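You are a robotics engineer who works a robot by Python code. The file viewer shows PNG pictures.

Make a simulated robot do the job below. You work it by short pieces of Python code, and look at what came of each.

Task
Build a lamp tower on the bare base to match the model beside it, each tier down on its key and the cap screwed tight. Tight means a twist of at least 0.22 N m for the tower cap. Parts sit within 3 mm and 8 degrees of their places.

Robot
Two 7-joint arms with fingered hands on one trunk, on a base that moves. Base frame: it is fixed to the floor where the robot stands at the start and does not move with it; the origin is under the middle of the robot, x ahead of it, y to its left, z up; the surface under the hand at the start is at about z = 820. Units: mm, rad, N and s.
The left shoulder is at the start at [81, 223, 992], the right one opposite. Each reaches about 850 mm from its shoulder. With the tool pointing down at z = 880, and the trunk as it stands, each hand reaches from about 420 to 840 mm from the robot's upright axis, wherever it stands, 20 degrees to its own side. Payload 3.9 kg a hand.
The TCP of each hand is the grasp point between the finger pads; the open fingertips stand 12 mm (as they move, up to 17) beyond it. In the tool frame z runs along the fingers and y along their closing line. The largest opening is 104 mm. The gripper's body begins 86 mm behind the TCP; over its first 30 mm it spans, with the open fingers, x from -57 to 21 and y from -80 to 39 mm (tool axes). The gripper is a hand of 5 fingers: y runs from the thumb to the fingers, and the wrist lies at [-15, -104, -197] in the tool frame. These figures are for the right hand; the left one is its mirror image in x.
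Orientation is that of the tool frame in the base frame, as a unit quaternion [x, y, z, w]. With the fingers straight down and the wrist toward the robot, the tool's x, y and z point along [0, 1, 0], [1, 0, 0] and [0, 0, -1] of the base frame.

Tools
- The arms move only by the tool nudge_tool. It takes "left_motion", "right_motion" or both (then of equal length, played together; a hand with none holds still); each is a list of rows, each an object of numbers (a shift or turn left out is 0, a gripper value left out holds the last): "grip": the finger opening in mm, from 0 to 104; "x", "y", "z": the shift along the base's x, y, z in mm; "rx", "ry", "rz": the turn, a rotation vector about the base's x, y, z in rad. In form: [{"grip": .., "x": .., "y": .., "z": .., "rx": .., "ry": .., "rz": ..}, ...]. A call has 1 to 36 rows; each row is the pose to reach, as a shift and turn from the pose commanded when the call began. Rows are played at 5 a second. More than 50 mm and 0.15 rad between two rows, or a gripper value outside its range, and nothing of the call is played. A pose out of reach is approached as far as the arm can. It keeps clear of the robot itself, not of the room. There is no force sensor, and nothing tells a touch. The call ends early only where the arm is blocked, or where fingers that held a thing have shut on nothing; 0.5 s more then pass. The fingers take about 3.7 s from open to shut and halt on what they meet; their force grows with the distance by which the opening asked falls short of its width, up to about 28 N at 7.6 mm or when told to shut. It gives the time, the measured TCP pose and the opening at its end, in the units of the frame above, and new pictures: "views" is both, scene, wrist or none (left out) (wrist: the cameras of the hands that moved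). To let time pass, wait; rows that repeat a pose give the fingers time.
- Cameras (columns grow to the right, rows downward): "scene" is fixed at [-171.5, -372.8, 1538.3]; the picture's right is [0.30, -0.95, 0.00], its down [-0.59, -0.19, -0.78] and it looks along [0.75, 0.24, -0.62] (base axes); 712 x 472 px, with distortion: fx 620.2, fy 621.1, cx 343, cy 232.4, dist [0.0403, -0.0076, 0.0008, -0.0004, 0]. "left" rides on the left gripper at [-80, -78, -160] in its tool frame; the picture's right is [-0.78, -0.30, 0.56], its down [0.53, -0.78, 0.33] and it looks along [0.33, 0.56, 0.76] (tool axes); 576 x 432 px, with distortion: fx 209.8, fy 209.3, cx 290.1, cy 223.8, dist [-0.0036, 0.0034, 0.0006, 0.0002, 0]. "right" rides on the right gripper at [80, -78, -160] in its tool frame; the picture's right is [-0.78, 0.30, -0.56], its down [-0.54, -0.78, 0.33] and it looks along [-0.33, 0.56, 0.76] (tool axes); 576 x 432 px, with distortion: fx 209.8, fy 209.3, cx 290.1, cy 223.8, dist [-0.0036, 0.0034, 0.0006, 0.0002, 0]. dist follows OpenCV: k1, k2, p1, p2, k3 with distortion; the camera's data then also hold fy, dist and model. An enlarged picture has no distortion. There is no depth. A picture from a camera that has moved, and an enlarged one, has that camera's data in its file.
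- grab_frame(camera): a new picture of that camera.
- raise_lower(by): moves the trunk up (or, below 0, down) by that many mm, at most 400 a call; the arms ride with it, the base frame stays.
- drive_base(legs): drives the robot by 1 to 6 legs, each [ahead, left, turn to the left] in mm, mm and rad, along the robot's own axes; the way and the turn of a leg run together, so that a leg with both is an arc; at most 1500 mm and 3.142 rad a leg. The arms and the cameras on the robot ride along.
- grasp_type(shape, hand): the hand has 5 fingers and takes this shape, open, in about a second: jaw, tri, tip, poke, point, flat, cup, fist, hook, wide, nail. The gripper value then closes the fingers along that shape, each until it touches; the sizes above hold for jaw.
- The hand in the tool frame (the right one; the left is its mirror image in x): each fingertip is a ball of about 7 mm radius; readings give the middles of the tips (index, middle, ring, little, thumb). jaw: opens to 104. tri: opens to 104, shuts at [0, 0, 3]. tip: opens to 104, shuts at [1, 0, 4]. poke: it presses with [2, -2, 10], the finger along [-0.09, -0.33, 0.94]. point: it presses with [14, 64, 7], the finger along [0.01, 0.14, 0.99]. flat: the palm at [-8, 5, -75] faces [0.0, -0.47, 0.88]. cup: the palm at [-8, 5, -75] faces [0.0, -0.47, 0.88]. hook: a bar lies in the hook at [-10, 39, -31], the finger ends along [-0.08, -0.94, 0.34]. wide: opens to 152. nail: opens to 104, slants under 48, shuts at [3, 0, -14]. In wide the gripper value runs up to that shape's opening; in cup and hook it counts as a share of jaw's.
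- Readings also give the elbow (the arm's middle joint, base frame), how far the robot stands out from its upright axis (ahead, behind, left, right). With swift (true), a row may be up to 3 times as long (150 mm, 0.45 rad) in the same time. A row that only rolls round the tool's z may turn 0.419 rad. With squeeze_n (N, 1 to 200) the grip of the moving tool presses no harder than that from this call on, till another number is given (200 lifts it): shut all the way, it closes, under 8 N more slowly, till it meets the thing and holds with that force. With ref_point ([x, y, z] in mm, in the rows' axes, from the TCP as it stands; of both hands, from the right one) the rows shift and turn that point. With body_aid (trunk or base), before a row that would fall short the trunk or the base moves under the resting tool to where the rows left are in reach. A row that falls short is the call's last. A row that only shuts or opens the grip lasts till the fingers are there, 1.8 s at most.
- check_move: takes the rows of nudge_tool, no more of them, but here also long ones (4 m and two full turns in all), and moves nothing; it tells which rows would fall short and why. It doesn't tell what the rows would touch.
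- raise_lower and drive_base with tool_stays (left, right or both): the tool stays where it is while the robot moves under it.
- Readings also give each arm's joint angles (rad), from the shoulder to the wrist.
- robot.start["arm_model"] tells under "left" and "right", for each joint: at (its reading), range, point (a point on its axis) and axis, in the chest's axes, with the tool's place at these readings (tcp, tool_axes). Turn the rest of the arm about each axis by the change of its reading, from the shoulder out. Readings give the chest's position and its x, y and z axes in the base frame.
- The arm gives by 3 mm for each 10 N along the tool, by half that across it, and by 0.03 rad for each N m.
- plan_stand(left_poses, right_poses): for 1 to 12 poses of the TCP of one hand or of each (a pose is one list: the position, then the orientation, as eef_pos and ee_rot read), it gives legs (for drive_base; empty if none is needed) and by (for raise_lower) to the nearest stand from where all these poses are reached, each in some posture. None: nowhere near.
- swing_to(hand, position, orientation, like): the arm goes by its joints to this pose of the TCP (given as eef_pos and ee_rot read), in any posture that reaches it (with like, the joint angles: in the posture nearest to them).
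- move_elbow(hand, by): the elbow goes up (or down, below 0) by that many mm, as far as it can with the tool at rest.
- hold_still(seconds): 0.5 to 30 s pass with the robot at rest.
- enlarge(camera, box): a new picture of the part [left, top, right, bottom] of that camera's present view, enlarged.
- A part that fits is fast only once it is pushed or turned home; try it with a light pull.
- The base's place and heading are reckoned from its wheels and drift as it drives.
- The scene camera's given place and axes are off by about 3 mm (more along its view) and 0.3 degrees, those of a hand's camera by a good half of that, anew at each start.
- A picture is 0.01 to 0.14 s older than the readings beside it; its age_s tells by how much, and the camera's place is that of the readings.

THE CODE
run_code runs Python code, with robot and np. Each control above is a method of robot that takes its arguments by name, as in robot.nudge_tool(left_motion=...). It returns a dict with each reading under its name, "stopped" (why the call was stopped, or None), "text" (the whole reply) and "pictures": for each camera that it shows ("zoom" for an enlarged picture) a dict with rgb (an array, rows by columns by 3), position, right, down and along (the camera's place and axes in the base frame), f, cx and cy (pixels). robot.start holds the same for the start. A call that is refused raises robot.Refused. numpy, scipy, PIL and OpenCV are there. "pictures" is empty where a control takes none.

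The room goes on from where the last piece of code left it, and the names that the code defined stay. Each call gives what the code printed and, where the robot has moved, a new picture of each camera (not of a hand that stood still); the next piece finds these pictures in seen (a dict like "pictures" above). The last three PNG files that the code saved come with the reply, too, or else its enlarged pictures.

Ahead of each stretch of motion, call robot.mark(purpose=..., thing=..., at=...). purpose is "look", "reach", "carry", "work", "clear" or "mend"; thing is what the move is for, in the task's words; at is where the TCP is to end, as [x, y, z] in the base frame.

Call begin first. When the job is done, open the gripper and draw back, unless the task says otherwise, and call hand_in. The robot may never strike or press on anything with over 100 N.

Request:
begin()

```text
The code runs in /workdir/runs/start0.
t: 0.0
left_eef_pos: [366.3, 54.7, 1245.1]
left_ee_rot: [0.707, 0.707, 0.0, 0.0]
left_grip_width: 103.6
left_shape: jaw
left_fingertips: [[-5.5, 57.2, 2.7], [10.8, 58.4, 4.3], [27.5, 60.3, -0.3], [43.0, 56.9, -19.1], [0.2, -59.2, 2.4]]
left_joint angles: [2.836, 0.339, -1.29, 1.4, 1.873, -2.011, 1.178]
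left_elbow: [239.3, 313.3, 1261.7]
right_eef_pos: [398.4, -308.8, 1128.4]
right_ee_rot: [0.707, 0.707, 0.0, -0.002]
right_grip_width: 103.8
right_shape: jaw
right_fingertips: [[6.8, 58.5, 3.4], [-11.3, 59.2, 4.2], [-27.6, 58.9, -0.5], [-42.4, 56.8, -18.4], [0.0, -59.6, 2.7]]
right_joint angles: [2.473, 1.091, -1.114, 1.862, 1.714, -2.011, 0.803]
right_elbow: [211.6, -504.6, 1097.6]
trunk travel left (down, up): [-124.0, 267.0]
robot x, y, heading: [-2.1, 2.5, 0.004]
stands out: [474.0, 440.0, 387.0, 582.0]
chest position: [44.4, -1.6, 1001.7]
chest axes: [[0.968, 0.0003, -0.2511], [0.0, 1.0, 0.0013], [0.2511, -0.0012, 0.968]]
at 0 s; pictures: scene, right, left
```

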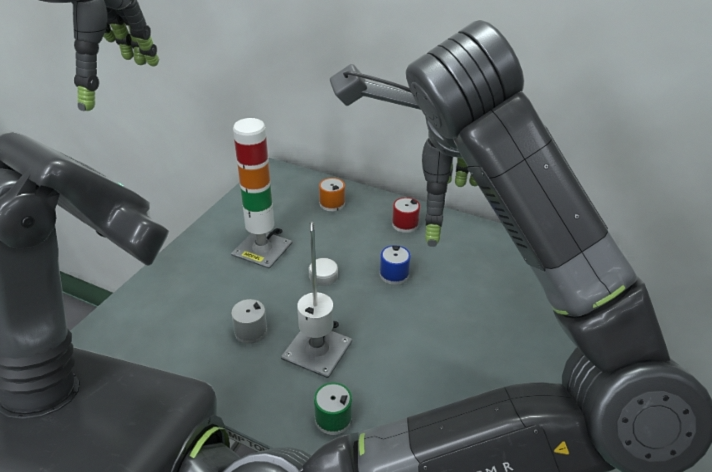

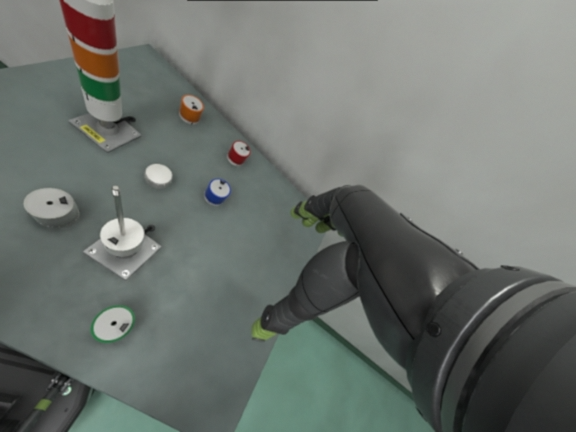

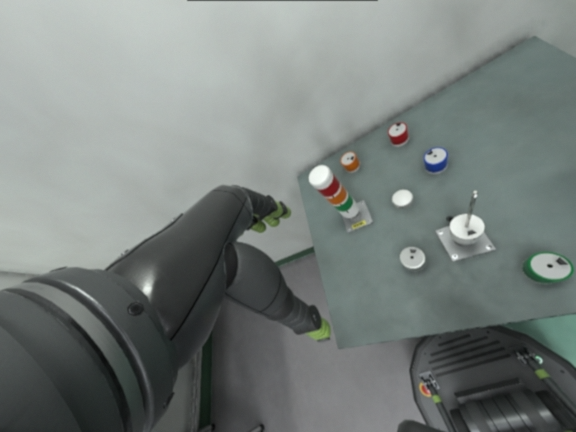

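```python
import cv2, pickle
from PIL import Image
print(robot.start.keys())
print(robot.start['arm_model'])
for k,v in robot.start['pictures'].items():
    print(k,{a:b for a,b in v.items() if a!='rgb'})
Z={}
Z['s_model']=robot.enlarge(camera='scene',box=[180,105,340,275])['pictures']['zoom']
Z['s_base']=robot.enlarge(camera='scene',box=[215,210,385,380])['pictures']['zoom']
Z['s_far']=robot.enlarge(camera='scene',box=[300,165,440,295])['pictures']['zoom']
for k,v in Z.items():
    print(k,v['rgb'].shape,{a:b for a,b in v.items() if a!='rgb'})
```

```text
dict_keys(['stopped', 'text', 't', 'left_eef_pos', 'left_ee_rot', 'left_grip_width', 'left_shape', 'left_fingertips', 'left_joint angles', 'left_elbow', 'right_eef_pos', 'right_ee_rot', 'right_grip_width', 'right_shape', 'right_fingertips', 'right_joint angles', 'right_elbow', 'trunk travel left (down, up)', 'robot x, y, heading', 'stands out', 'chest position', 'chest axes', 'pictures', 'arm_model'])
{'left': {'at': [2.83581, 0.33929, -1.28962, 1.39923, 1.87309, -2.01044, 1.17845], 'range': [[-1.15192, 2.96706], [-0.40143, 2.56563], [-2.56563, 2.56563], [0.03491, 2.51327], [-2.86234, 2.86234], [-2.00713, 2.00713], [-3.00197, 3.00197]], 'point': [[38.6, 154.8, 0.2], [38.6, 224.3, 0.1], [66.4, 257.1, 88.5], [127.9, 315.6, 302.5], [122.6, 244.5, 370.8], [98.2, 72.7, 481.3], [141.3, 72.7, 447.1]], 'axis': [[-0.0003, -1.0, 0.0012], [-0.954, 0.0007, 0.2997], [-0.2828, -0.3339, -0.8992], [0.9442, -0.2622, -0.1995], [0.1184, 0.8351, -0.5372], [-0.5747, -0.3836, -0.7229], [-0.7831, 0.0014, 0.6218]], 'slides': [False, False, False, False, False, False, False], 'tcp': [248.8, 57.4, 316.6], 'tool_axes': [[0.0003, 1.0, -0.0018], [0.9679, 0.0002, 0.2512], [0.2512, -0.0019, -0.9679]]}, 'right': {'at': [2.47296, 1.09048, -1.113, 1.86139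, 1.71391, -2.01079, 0.8032], 'range': [[-1.15192, 2.96706], [-0.40143, 2.56563], [-2.56563, 2.56563], [0.03491, 2.51327], [-2.86234, 2.86234], [-2.00713, 2.00713], [-3.00197, 3.00197]], 'point': [[38.5, -152.3, 0.6], [38.5, -221.8, 0.6], [66.5, -308.9, 36.4], [134.9, -503.9, 137.9], [146.8, -455.4, 223.1], [158.6, -321.3, 378.6], [201.6, -321.3, 344.4]], 'axis': [[-0.0003, -1.0, 0.0012], [0.7855, -0.001, -0.6188], [0.2857, -0.8865, 0.364], [-0.9473, -0.2036, 0.2474], [0.0573, 0.6522, 0.7559], [0.4472, -0.6937, 0.5646], [0.7832, -0.0012, -0.6218]], 'slides': [False, False, False, False, False, False, False], 'tcp': [309.2, -306.6, 213.9], 'tool_axes': [[0.0003, 1.0, -0.0016], [0.9679, 0.0001, 0.2513], [0.2513, -0.0016, -0.9679]]}}
scene {'position': array([-171.5, -372.8, 1538.3]), 'right': array([ 0.301 , -0.9536,  0.    ]), 'down': array([-0.5946, -0.1876, -0.7818]), 'along': array([ 0.7456,  0.2353, -0.6235]), 'f': 620.2, 'cx': 343.0, 'cy': 232.4, 'fy': 621.1, 'dist': array([ 0.0403, -0.0076,  0.0008, -0.0004,  0.    ]), 'model': 'radial', 'age_s': 0.035}
right {'position': array([ 320.6, -230.5, 1289.8]), 'right': array([ 0.2968, -0.7762,  0.5562]), 'down': array([-0.7761, -0.5355, -0.333 ]), 'along': array([ 0.5564, -0.3328, -0.7614]), 'f': 209.8, 'cx': 290.1, 'cy': 223.8, 'fy': 209.3, 'dist': array([-0.0036,  0.0034,  0.0006,  0.0002,  0.    ]), 'model': 'radial', 'age_s': 0.045}
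left {'position': array([ 289.1,  -27.1, 1404.1]), 'right': array([-0.2967, -0.7751, -0.5579]), 'down': array([-0.7767,  0.5357, -0.3312]), 'along': array([ 0.5556,  0.335 , -0.761 ]), 'f': 209.8, 'cx': 290.1, 'cy': 223.8, 'fy': 209.3, 'dist': array([-0.0036,  0.0034,  0.0006,  0.0002,  0.    ]), 'model': 'radial', 'age_s': 0.033}
s_model (475, 712, 3) {'position': array([-171.5, -372.8, 1538.3]), 'right': array([ 0.301 , -0.9536,  0.    ]), 'down': array([-0.5946, -0.1876, -0.7818]), 'along': array([ 0.7456,  0.2353, -0.6235]), 'f': 1735.7, 'cx': 587.5, 'cy': 355.6, 'age_s': 0.035}
s_base (475, 712, 3) {'position': array([-171.5, -372.8, 1538.3]), 'right': array([ 0.301 , -0.9536,  0.    ]), 'down': array([-0.5946, -0.1876, -0.7818]), 'along': array([ 0.7456,  0.2353, -0.6235]), 'f': 1739.1, 'cx': 476.1, 'cy': 62.5, 'age_s': 0.035}
s_far (475, 712, 3) {'position': array([-171.5, -372.8, 1538.3]), 'right': array([ 0.301 , -0.9536,  0.    ]), 'down': array([-0.5946, -0.1876, -0.7818]), 'along': array([ 0.7456,  0.2353, -0.6235]), 'f': 2269.3, 'cx': 257.4, 'cy': 246.0, 'age_s': 0.035}
at 0 s; pictures: 002_zoom.png, 003_zoom.png, 004_zoom.png
```

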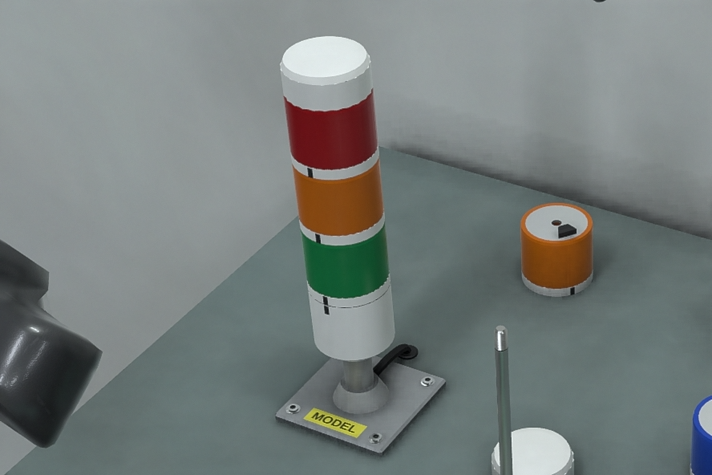

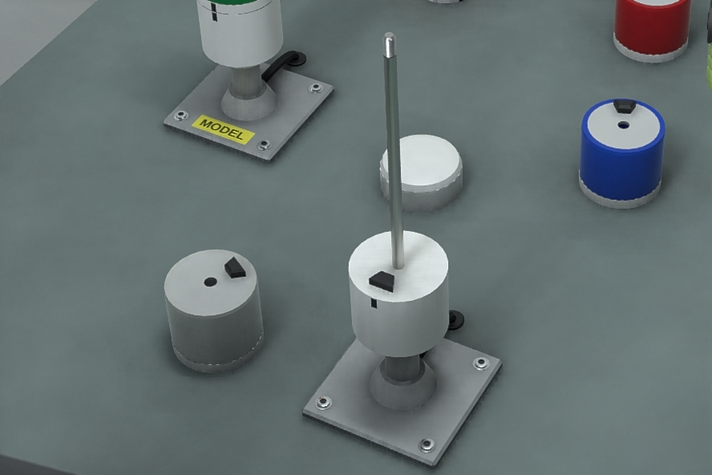

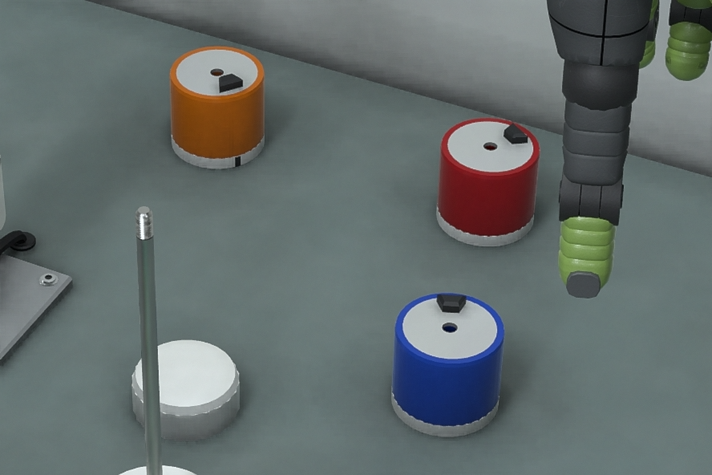

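```python
def zoom(cam,cx,cy,w,name=None):
    h=w*(2/3 if cam=='scene' else 3/4)
    p=robot.enlarge(camera=cam,box=[cx-w/2,cy-h/2,cx+w/2,cy+h/2])['pictures']['zoom']
    if name: Z[name]=p
    return p
zoom('scene',333,408,118,'s_green')
zoom('scene',316,318,118,'s_b')
zoom('scene',316,250,118,'s_tip')
for k in ['s_green','s_b','s_tip']:
    v=Z[k];print(k,v['rgb'].shape,v['f'],v['cx'],v['cy'])
```

```text
s_green (475, 712, 3) 3753.4 416.0 -819.0
s_b (475, 712, 3) 3745.5 518.5 -277.9
s_tip (475, 712, 3) 3745.5 518.5 131.3
at 0 s; pictures: 005_zoom.png, 006_zoom.png, 007_zoom.png
```

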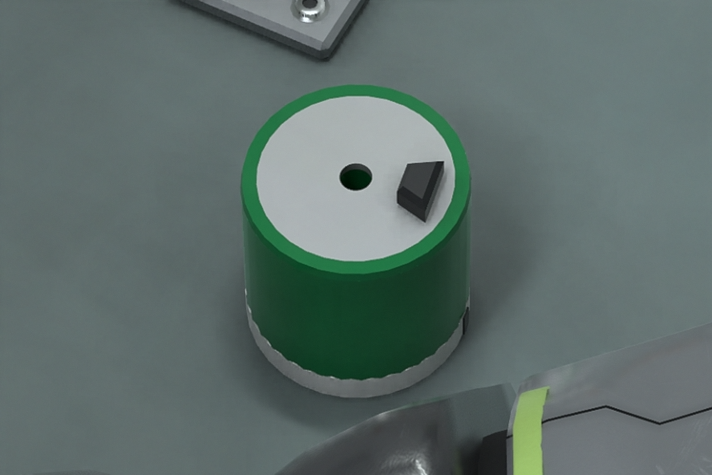

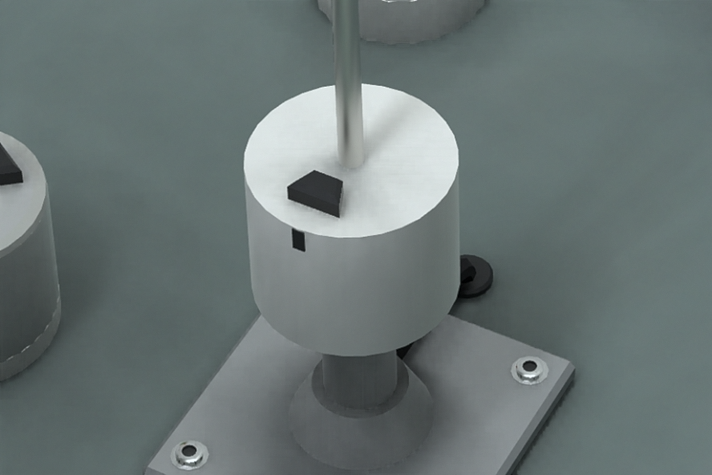

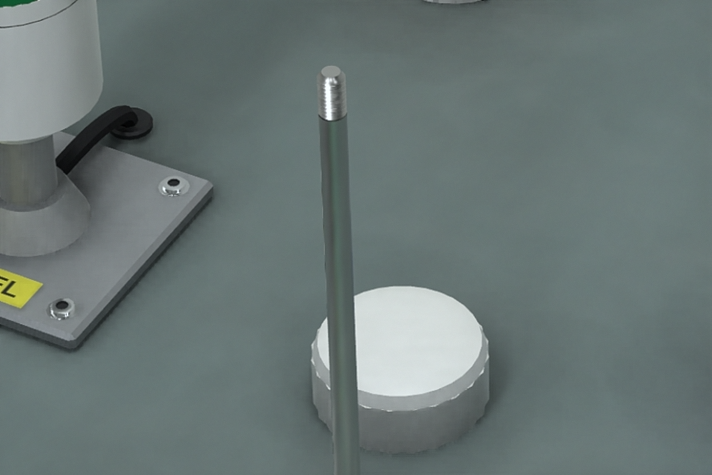

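```python
zoom('scene',332,194,118,'s_orange')
zoom('scene',405,214,118,'s_red')
zoom('scene',252,150,118,'s_mtop')
```

```text
at 0 s; pictures: 008_zoom.png, 009_zoom.png, 010_zoom.png
```

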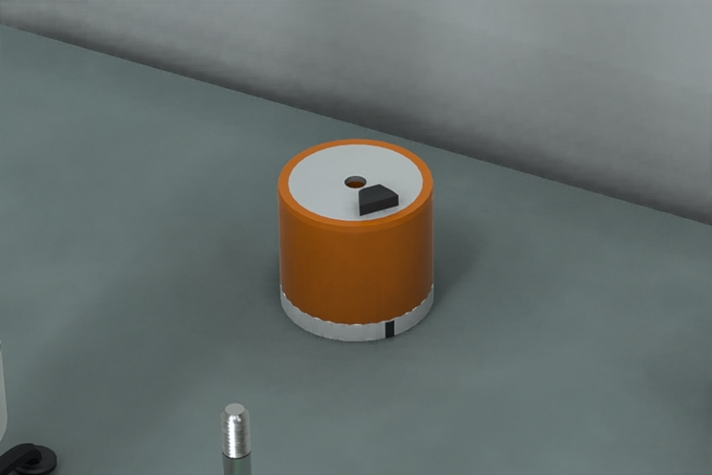

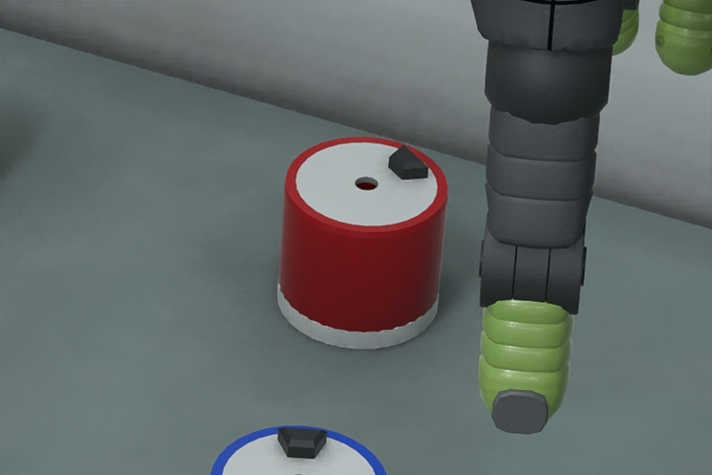

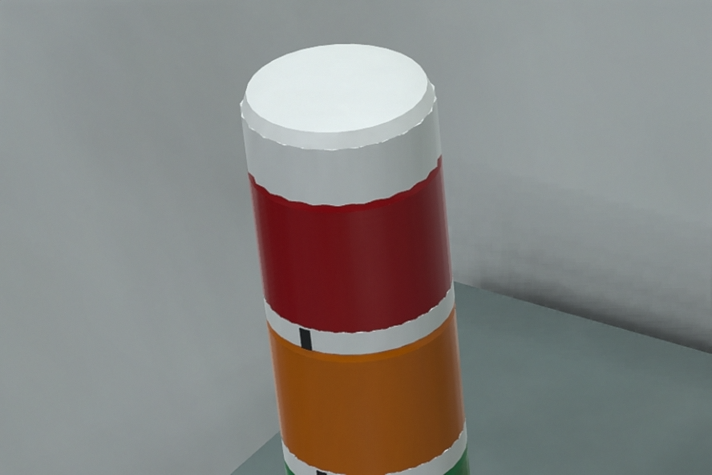

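```python
zoom('right',122,228,128,'r_b')
zoom('right',114,324,96,'r_green')
zoom('right',200,145,160,'r_far')
```

```text
at 0 s; pictures: 011_zoom.png, 012_zoom.png, 013_zoom.png
```

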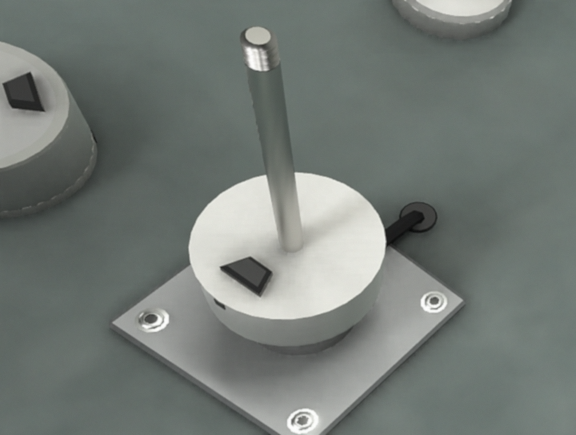

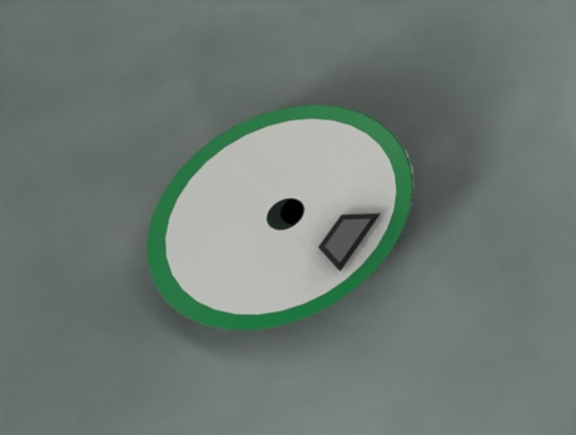

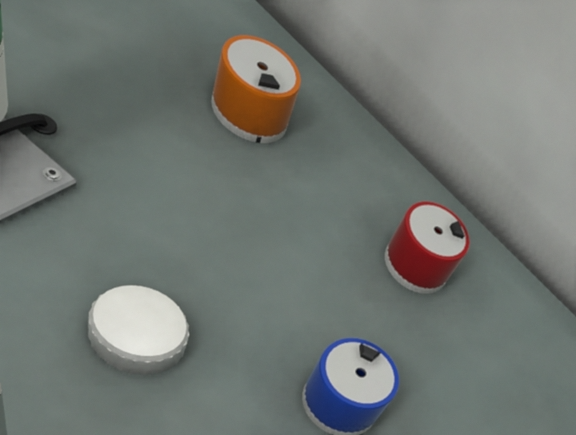

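```python
zoom('left',466,222,112,'l_b')
zoom('left',525,266,96,'l_green')
zoom('left',372,168,160,'l_far')
```

```text
at 0 s; pictures: 014_zoom.png, 015_zoom.png, 016_zoom.png
```

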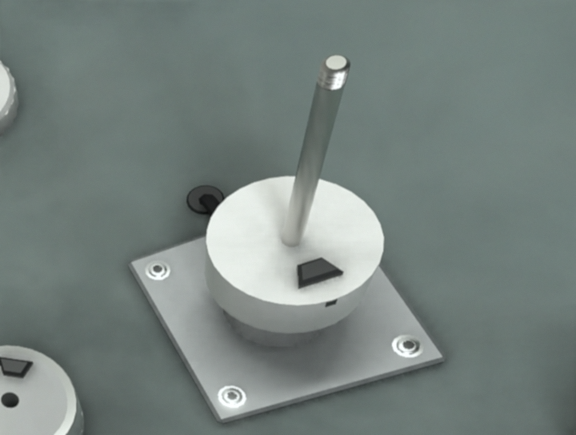

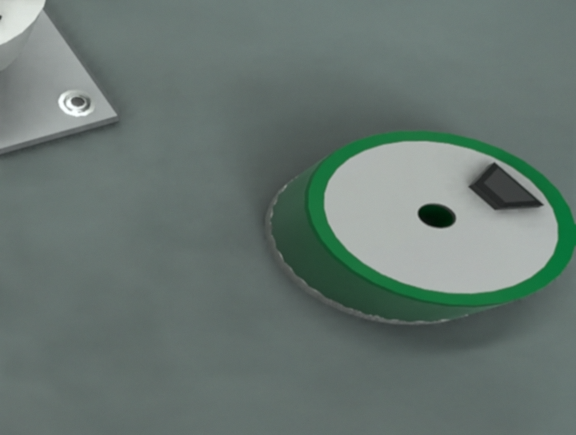

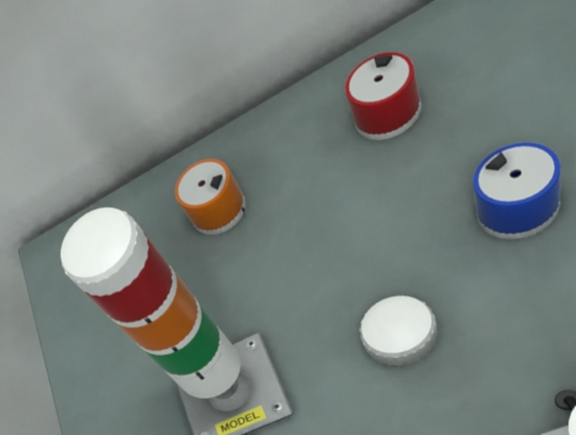

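```python
from scipy.spatial.transform import Rotation as Rot
from scipy.optimize import least_squares
np.set_printoptions(precision=2,suppress=True,linewidth=160)
def ray(p,u,v):
    if 'dist' in p:
        K=np.array([[p['f'],0,p['cx']],[0,p['fy'],p['cy']],[0,0,1]])
        x,y=cv2.undistortPoints(np.array([[[u,v]]],float),K,np.array(p['dist']))[0,0]
    else:
        x=(u-p['cx'])/p['f'];y=(v-p['cy'])/p['f']
    d=x*np.array(p['right'])+y*np.array(p['down'])+np.array(p['along'])
    return np.array(p['position'],float),d/np.linalg.norm(d)
def proj(p,X):
    X=np.atleast_2d(X)-p['position']
    c=np.stack([X@p['right'],X@p['down'],X@p['along']],1)
    if 'dist' in p:
        K=np.array([[p['f'],0,p['cx']],[0,p['fy'],p['cy']],[0,0,1]])
        return cv2.projectPoints(c,np.zeros(3),np.zeros(3),K,np.array(p['dist']))[0][:,0]
    return np.stack([p['cx']+p['f']*c[:,0]/c[:,2],p['cy']+p['f']*c[:,1]/c[:,2]],1)
def tri(obs):
    A=np.zeros((3,3));b=np.zeros(3);rs=[]
    for p,u,v in obs:
        p=Z[p] if isinstance(p,str) else p
        o,d=ray(p,u,v);M=np.eye(3)-np.outer(d,d);A+=M;b+=M@o;rs.append((o,M))
    X=np.linalg.solve(A,b)
    return X,np.array([np.linalg.norm(M@(X-o)) for o,M in rs])
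def onz(p,u,v,z):
    p=Z[p] if isinstance(p,str) else p
    o,d=ray(p,u,v);return o+d*(z-o[2])/d[2]
O={'tip':[('s_tip',331.5,71.5),('r_b',257.5,35.5),('l_b',336,62.5)],
'green':[('s_green',356,176.5),('r_green',285.3,213.8),('l_green',436.7,215.5)],
'orange':[('s_orange',355.3,182),('r_far',262.5,65.5),('l_far',202,183)],
'red':[('s_red',366.3,183.5),('r_far',438.5,230),('l_far',378.5,78)],
'blue':[('s_far',449.7,327.5),('r_far',360.5,372),('l_far',515.5,173.3)],
'cap':[('s_tip',399,341),('r_far',139.5,320.5),('l_far',398,323.5)],
'boltR':[('s_b',529.5,366),('r_b',433,300.5),('l_b',158,269.5)],
'boltL':[('s_b',189,451),('r_b',151,319),('l_b',231.5,395.5)],
'basetop':[('s_b',351.5,160),('r_b',288,245),('l_b',294,240)],
}
for k,o in O.items(): print(k,*tri(o))
for k in Z: print(k,Z[k]['position'],Z[k]['f'])
```

```text
tip [ 407.16 -149.98 1060.54] [0.7  0.8  0.36]
green [ 301.53 -210.19  864.47] [0.27 0.14 0.13]
orange [760.81 -57.96 869.87] [1.56 1.5  0.23]
red [ 739.86 -208.14  869.43] [0.74 1.06 0.36]
blue [ 600.66 -221.19  867.6 ] [0.58 0.67 0.15]
cap [ 560.96 -108.05  844.04] [1.37 0.74 0.82]
boltR [ 460.92 -162.55  768.15] [19.43 21.61 26.64]
boltL [ 381.82 -114.43  827.67] [0.78 0.29 0.53]
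basetop [ 406.14 -150.17  915.65] [0.47 0.33 0.39]
s_model [-171.5 -372.8 1538.3] 1735.7
s_base [-171.5 -372.8 1538.3] 1739.1
s_far [-171.5 -372.8 1538.3] 2269.3
s_green [-171.5 -372.8 1538.3] 3753.4
s_b [-171.5 -372.8 1538.3] 3745.5
s_tip [-171.5 -372.8 1538.3] 3745.5
s_orange [-171.5 -372.8 1538.3] 3742.9
s_red [-171.5 -372.8 1538.3] 3745.5
s_mtop [-171.5 -372.8 1538.3] 3753.4
r_b [ 320.6 -230.5 1289.8] 944.7
r_green [ 320.6 -230.5 1289.8] 1261.2
r_far [ 320.6 -230.5 1289.8] 754.0
l_b [ 289.1  -27.1 1404.1] 1082.2
l_green [ 289.1  -27.1 1404.1] 1263.0
l_far [ 289.1  -27.1 1404.1] 754.8
at 0 s; pictures: none, as the robot has not moved
```

```python
P0=robot.start['pictures']
def zoomat(cam,X,name=None,w=None,pic=None):
    pic=pic or P0[cam]
    u,v=proj(pic,np.array(X,float))[0]
    w=w or (118 if cam=='scene' else 96)
    W,H=(712,472) if cam=='scene' else (576,432)
    h=w*(2/3 if cam=='scene' else 3/4)
    u=np.clip(u,w/2,W-w/2);v=np.clip(v,h/2,H-h/2)
    return zoom(cam,u,v,w,name)
pts={'orange':[760.8,-58,860],'red':[739.9,-208,860],'cap':[561,-108,840]}
for c in ['right','left']:
    for k,X in pts.items(): zoomat(c,X,c[0]+'_'+k)
zoomat('scene',pts['cap'],'s_cap')
def sheet(ims,fn,cols=2):
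    ims=[Z[i]['rgb'] if isinstance(i,str) else i for i in ims]
    h=max(i.shape[0] for i in ims);w=max(i.shape[1] for i in ims)
    rows=(len(ims)+cols-1)//cols
    S=np.zeros((rows*h,cols*w,3),np.uint8)
    for n,i in enumerate(ims):
        S[n//cols*h:n//cols*h+i.shape[0],n%cols*w:n%cols*w+i.shape[1]]=i
    Image.fromarray(S).save(fn)
sheet(['r_orange','r_red','l_orange','l_red'],'a.png')
sheet(['r_cap','l_cap'],'b.png')
for nm,(u,v) in {'far left corner':(298,175),'near left':(338,348),'far right':(534,37)}.items(): print(nm,onz(P0['left'],u,v,821))
for u,v in [(148,45),(300,190),(235,430),(0,342)]: print(onz(P0['right'],u,v,821))
print('model top',tri([('s_mtop',337,88),('l_far',98,243)]))
print('grey',tri([('s_base',210.5,282),('l_b',10,399.5)]))
print('wall foot',onz(P0['right'],420,405,0),onz(P0['right'],320,325,0),onz(P0['left'],290,262,0))
```

```text
far left corner [889.48 122.52 821.  ]
near left [303.68 228.68 821.  ]
far right [ 762.86 -570.33  821.  ]
[880.35 127.42 821.  ]
[ 799.33 -425.16  821.  ]
[ 212.45 -479.4   821.  ]
[ 242.7  -111.93  821.  ]
model top (array([ 589.18,   17.32, 1075.23]), array([0.4, 0.4]))
grey (array([411.33, -40.53, 865.27]), array([0.98, 0.98]))
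wall foot [  447.65 -2562.12     0.  ] [  662.55 -1304.78     0.  ] [997.02 713.5    0.  ]
at 0 s; pictures: a.png, b.png
```

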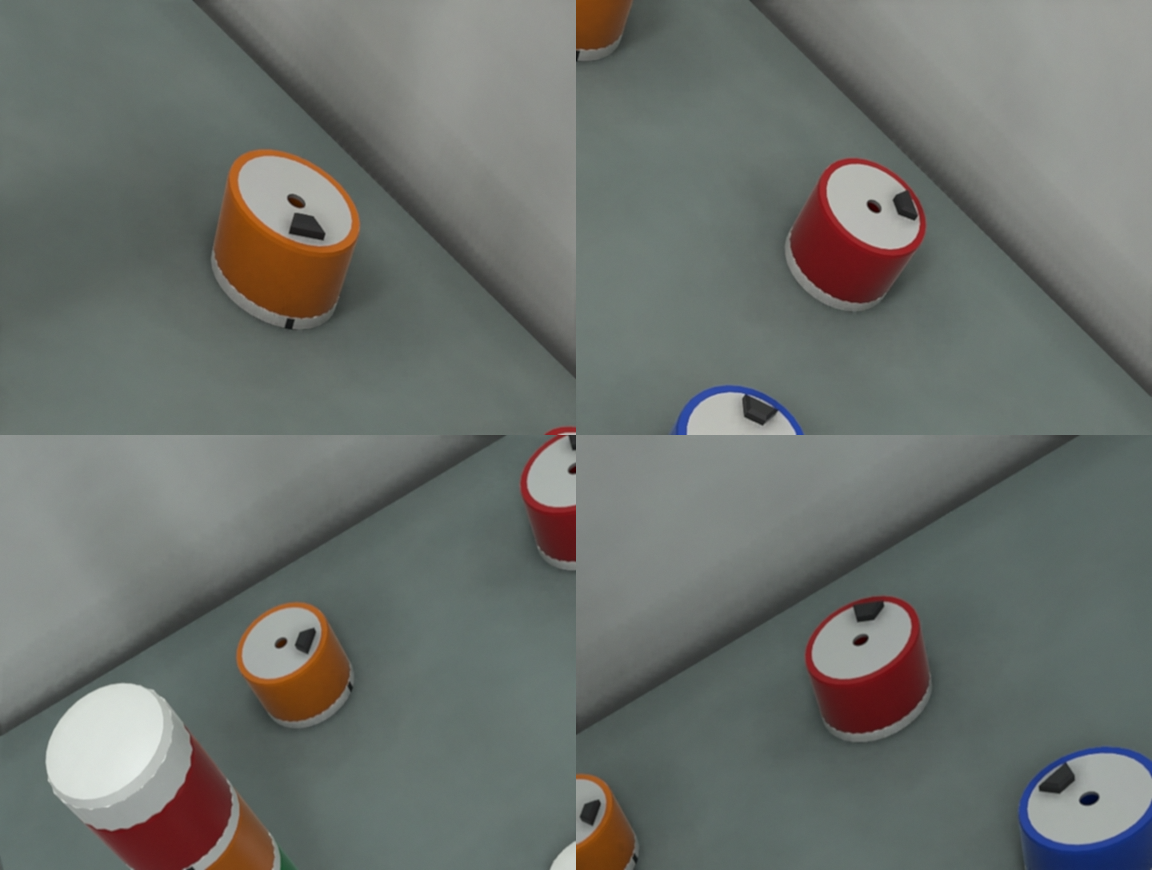

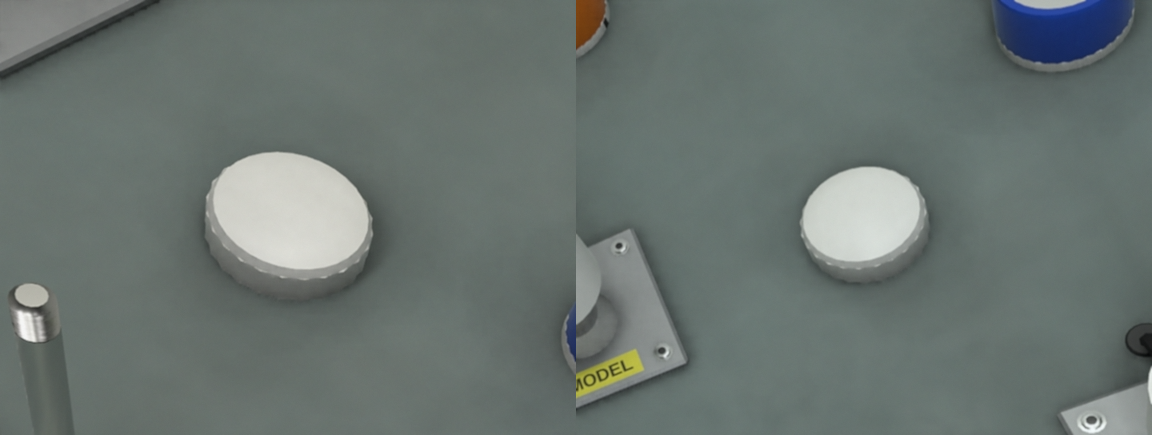

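```python
from scipy.ndimage import map_coordinates, gaussian_filter
def basis(n):
    n=np.array(n,float);n/=np.linalg.norm(n)
    e1=np.array([1,0,0.])-n*n[0];e1/=np.linalg.norm(e1);return e1,np.cross(n,e1),n
def circ(C,r,n=(0,0,1),angs=None):
    e1,e2,n=basis(n)
    a=np.radians(np.arange(0,360,4.)) if angs is None else np.radians(angs)
    return np.array(C)+r*(np.cos(a)[:,None]*e1+np.sin(a)[:,None]*e2)
def chan(p,kind):
    I=p['rgb'].astype(float)
    if kind=='min': return I.min(2)
    if kind=='sat': return (I.max(2)-I.min(2))/(I.max(2)+20)*255
    return I.mean(2)
def edges_along(p,uv,nr,kind='min',sign=-1,win=8,thr=4):
    G=gaussian_filter(chan(p,kind),0.8);out=[]
    s=np.arange(-win,win+.01,.25)
    H,W=G.shape
    for q,d in zip(uv,nr):
        xs=q[0]+s*d[0];ys=q[1]+s*d[1]
        if xs.min()<1 or ys.min()<1 or xs.max()>W-2 or ys.max()>H-2: continue
        g=np.gradient(map_coordinates(G,[ys,xs],order=1),s)
        g=np.abs(g) if sign==0 else g*sign
        g=gaussian_filter(g,2)
        i=g.argmax()
        if g[i]>thr and 0<i<len(s)-1: out.append(q+s[i]*d)
    return np.array(out).reshape(-1,2)
def cedges(p,C,r,n=(0,0,1),angs=None,**k):
    a=np.arange(0,360,4.) if angs is None else np.array(angs,float)
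    uv=proj(p,circ(C,r,n,a));t=proj(p,circ(C,r,n,a+.5))-uv
    nr=np.stack([t[:,1],-t[:,0]],1);nr/=np.linalg.norm(nr,axis=1)[:,None]
    nr*=np.sign(((uv-proj(p,np.array(C,float)))*nr).sum(1))[:,None]
    return edges_along(p,uv,nr,**k)
def rays(p,uv):
    d=((uv[:,0]-p['cx'])/p['f'])[:,None]*p['right']+((uv[:,1]-p['cy'])/p['f'])[:,None]*p['down']+p['along']
    return d/np.linalg.norm(d,axis=1)[:,None]
def cres(p,uv,C,r,n=(0,0,1)):
    n=np.array(n,float);d=rays(p,uv);t=((C-p['position'])@n)/(d@n)
    return np.linalg.norm(p['position']+d*t[:,None]-C,axis=1)-r
def fit1(p,C,r,n=(0,0,1),wins=(12,5,3),**k):
    C=np.array(C,float);e1,e2,n=basis(n)
    for w in wins:
        uv=cedges(p,C,r,n,win=w,**k)
        s=least_squares(lambda x:cres(p,uv,C+x[0]*e1+x[1]*e2,x[2],n),[0,0,r],loss='cauchy',f_scale=.25)
        C=C+s.x[0]*e1+s.x[1]*e2;r=s.x[2]
    ok=np.abs(s.fun)<.5
    return C,r,uv[ok],s.fun[ok].std()
init={k:tri(o)[0] for k,o in O.items()}
views={'green':['s_green','r_green','l_green'],'orange':['s_orange','r_orange','l_orange'],'red':['s_red','r_red','l_red'],'blue':['s_far','r_far','l_far'],'cap':['s_cap','r_cap','l_cap'],'basetop':['s_b','r_b','l_b']}
r0={'cap':23,'basetop':25}
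E={}
for k,vs in views.items():
    for v in vs:
        C,r,uv,sd=fit1(Z[v],init[k],r0.get(k,21.5));E[k,v]=uv
        print(k,v,C,round(r,2),len(uv),round(sd,2))
```

```text
green s_green [ 301.35 -209.83  864.47] 21.48 90 0.04
green r_green [ 301.64 -210.23  864.47] 21.45 90 0.04
green l_green [ 301.66 -210.27  864.47] 21.42 90 0.04
orange s_orange [760.39 -56.36 869.87] 21.41 90 0.09
orange r_orange [761.19 -59.36 869.87] 21.24 90 0.05
orange l_orange [760.85 -57.79 869.87] 21.29 90 0.06
red s_red [ 739.92 -207.29  869.43] 21.43 84 0.09
red r_red [ 739.81 -208.96  869.43] 21.29 87 0.1
red l_red [ 739.62 -207.67  869.43] 21.33 82 0.06
blue s_far [ 600.44 -220.5   867.6 ] 21.48 82 0.08
blue r_far [ 601.14 -221.68  867.6 ] 21.44 89 0.13
blue l_far [ 600.73 -221.    867.6 ] 21.47 90 0.11
cap s_cap [ 560.21 -107.1   844.04] 22.9 75 0.08
cap r_cap [ 562.44 -108.45  844.04] 22.74 87 0.08
cap l_cap [ 562.02 -107.42  844.04] 22.78 85 0.12
basetop s_b [ 406.06 -149.61  915.65] 25.01 87 0.07
basetop r_b [ 407.33 -150.56  915.65] 24.94 86 0.05
basetop l_b [ 406.93 -150.14  915.65] 24.9 86 0.06
at 0 s; pictures: none, as the robot has not moved
```

```python
def corr(p,c):
    R=Rot.from_rotvec(c[3:]).as_matrix();q=dict(p)
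    q['position']=p['position']+c[:3]
    for a in ['right','down','along']: q[a]=R@p[a]
    return q
names=['green','orange','red','blue','cap','basetop']
def unpack(x):
    cam={'s':x[0:6],'r':x[6:12],'l':x[12:18]}
    C={k:np.array([x[18+2*i],x[19+2*i],x[30] if i<4 else x[31+i-4]]) for i,k in enumerate(names)}
    C['tip']=np.array([*C['basetop'][:2],x[33]])
    return cam,C
def res(x):
    cam,C=unpack(x);r=[]
    for (k,v),uv in E.items():
        r.append(cres(corr(Z[v],cam[v[0]]),uv,C[k],r0.get(k,21.5))/0.5)
    for v,u,w in O['tip']:
        r.append((proj(corr(Z[v],cam[v[0]]),C['tip'])[0]-[u,w])/0.7)
    r.append(cam['s']/[2,2,2,.004,.004,.004])
    for c in 'rl': r.append(cam[c]/[1.3,1.3,1.3,.003,.003,.003])
    return np.concatenate(r)
x0=np.r_[np.zeros(18),np.concatenate([init[k][:2] for k in names]),866,843,915,1060]
s=least_squares(res,x0,x_scale='jac');CAM,C0=unpack(s.x)
print(s.cost,len(s.fun),s.fun[-24:])
for k in CAM: print(k,CAM[k][:3],np.degrees(CAM[k][3:]))
for k in C0: print(k,C0[k])
print(np.sqrt(np.diag(np.linalg.inv(s.jac.T@s.jac)))[18:])
def rect(p,C,half=30,sc=7,n=(0,0,1)):
    e1,e2,n=basis(n)
    g=(np.arange(2*half*sc)-half*sc)/sc
    X,Y=np.meshgrid(g,-g)
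    W=np.array(C)+X.ravel()[:,None]*e1+Y.ravel()[:,None]*e2
    uv=proj(p,W).astype(np.float32)
    return cv2.remap(p['rgb'],uv[:,0].reshape(X.shape),uv[:,1].reshape(X.shape),cv2.INTER_CUBIC)
def keyang(p,C,n=(0,0,1),h=2.0,thr=.55):
    im=rect(p,np.array(C)+h*np.array(n),n=n);G=im.astype(float).max(2)
    g=(np.arange(420)-210)/7;X,Y=np.meshgrid(g,-g);R=np.hypot(X,Y)
    ref=np.median(G[(R>7)&(R<19)])
    sat=G-im.min(2)
    m=((G<thr*ref)&(R>7)&(R<23)&(sat<30)).astype(np.uint8)
    m=cv2.morphologyEx(m,cv2.MORPH_OPEN,np.ones((5,5)))
    n_,lab,st,ce=cv2.connectedComponentsWithStats(m);i=1+st[1:,4].argmax()
    x,y=X[lab==i].mean(),Y[lab==i].mean()
    im=im.copy();cs,_=cv2.findContours((lab==i).astype(np.uint8),cv2.RETR_EXTERNAL,cv2.CHAIN_APPROX_NONE);cv2.drawContours(im,cs,-1,(255,255,0),1)
    return np.degrees(np.arctan2(y,x)),np.hypot(x,y),im
ims=[]
for k in ['basetop','green','orange','red']:
    for v in views[k]:
        a,r,im=keyang(corr(Z[v],CAM[v[0]]),C0[k]);ims.append(im);print(k,v,round(a,1),round(r,1))
sheet(ims,'a.png',3)
```

```text
38.104871961779125 1584 [-0.6   0.43 -0.43 -0.24  0.05 -0.49  0.97  0.68 -0.21 -0.09  0.68 -0.92 -0.45  0.16 -0.62 -0.56 -0.04  0.29 -0.18 -0.6   0.76  0.45  0.38  0.57]
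s [ 1.94  1.36 -0.43] [-0.02  0.16 -0.21]
r [-0.58  0.2  -0.81] [-0.1  -0.01  0.05]
l [-0.24 -0.77  0.99] [0.08 0.07 0.1 ]
green [ 301.15 -210.75  863.92]
orange [765.66 -57.41 863.92]
red [ 743.99 -208.9   863.92]
blue [ 602.51 -221.95  863.92]
cap [ 564.06 -107.7   838.88]
basetop [ 406.96 -150.7   913.75]
tip [ 406.96 -150.7  1059.71]
[0.88 0.89 0.97 1.27 0.94 1.24 0.9  1.09 0.9  1.06 0.86 0.92 0.92 0.94 0.91 0.88]
basetop s_b 168.3 14.6
basetop r_b 170.2 14.5
basetop l_b 171.1 14.6
green s_green -89.8 14.5
green r_green -90.7 14.6
green l_green -90.4 14.5
orange s_orange -134.6 14.4
orange r_orange -135.0 14.6
orange l_orange -135.9 14.6
red s_red -45.1 14.6
red r_red -45.5 14.4
red l_red -45.3 14.5
at 0 s; pictures: a.png
```

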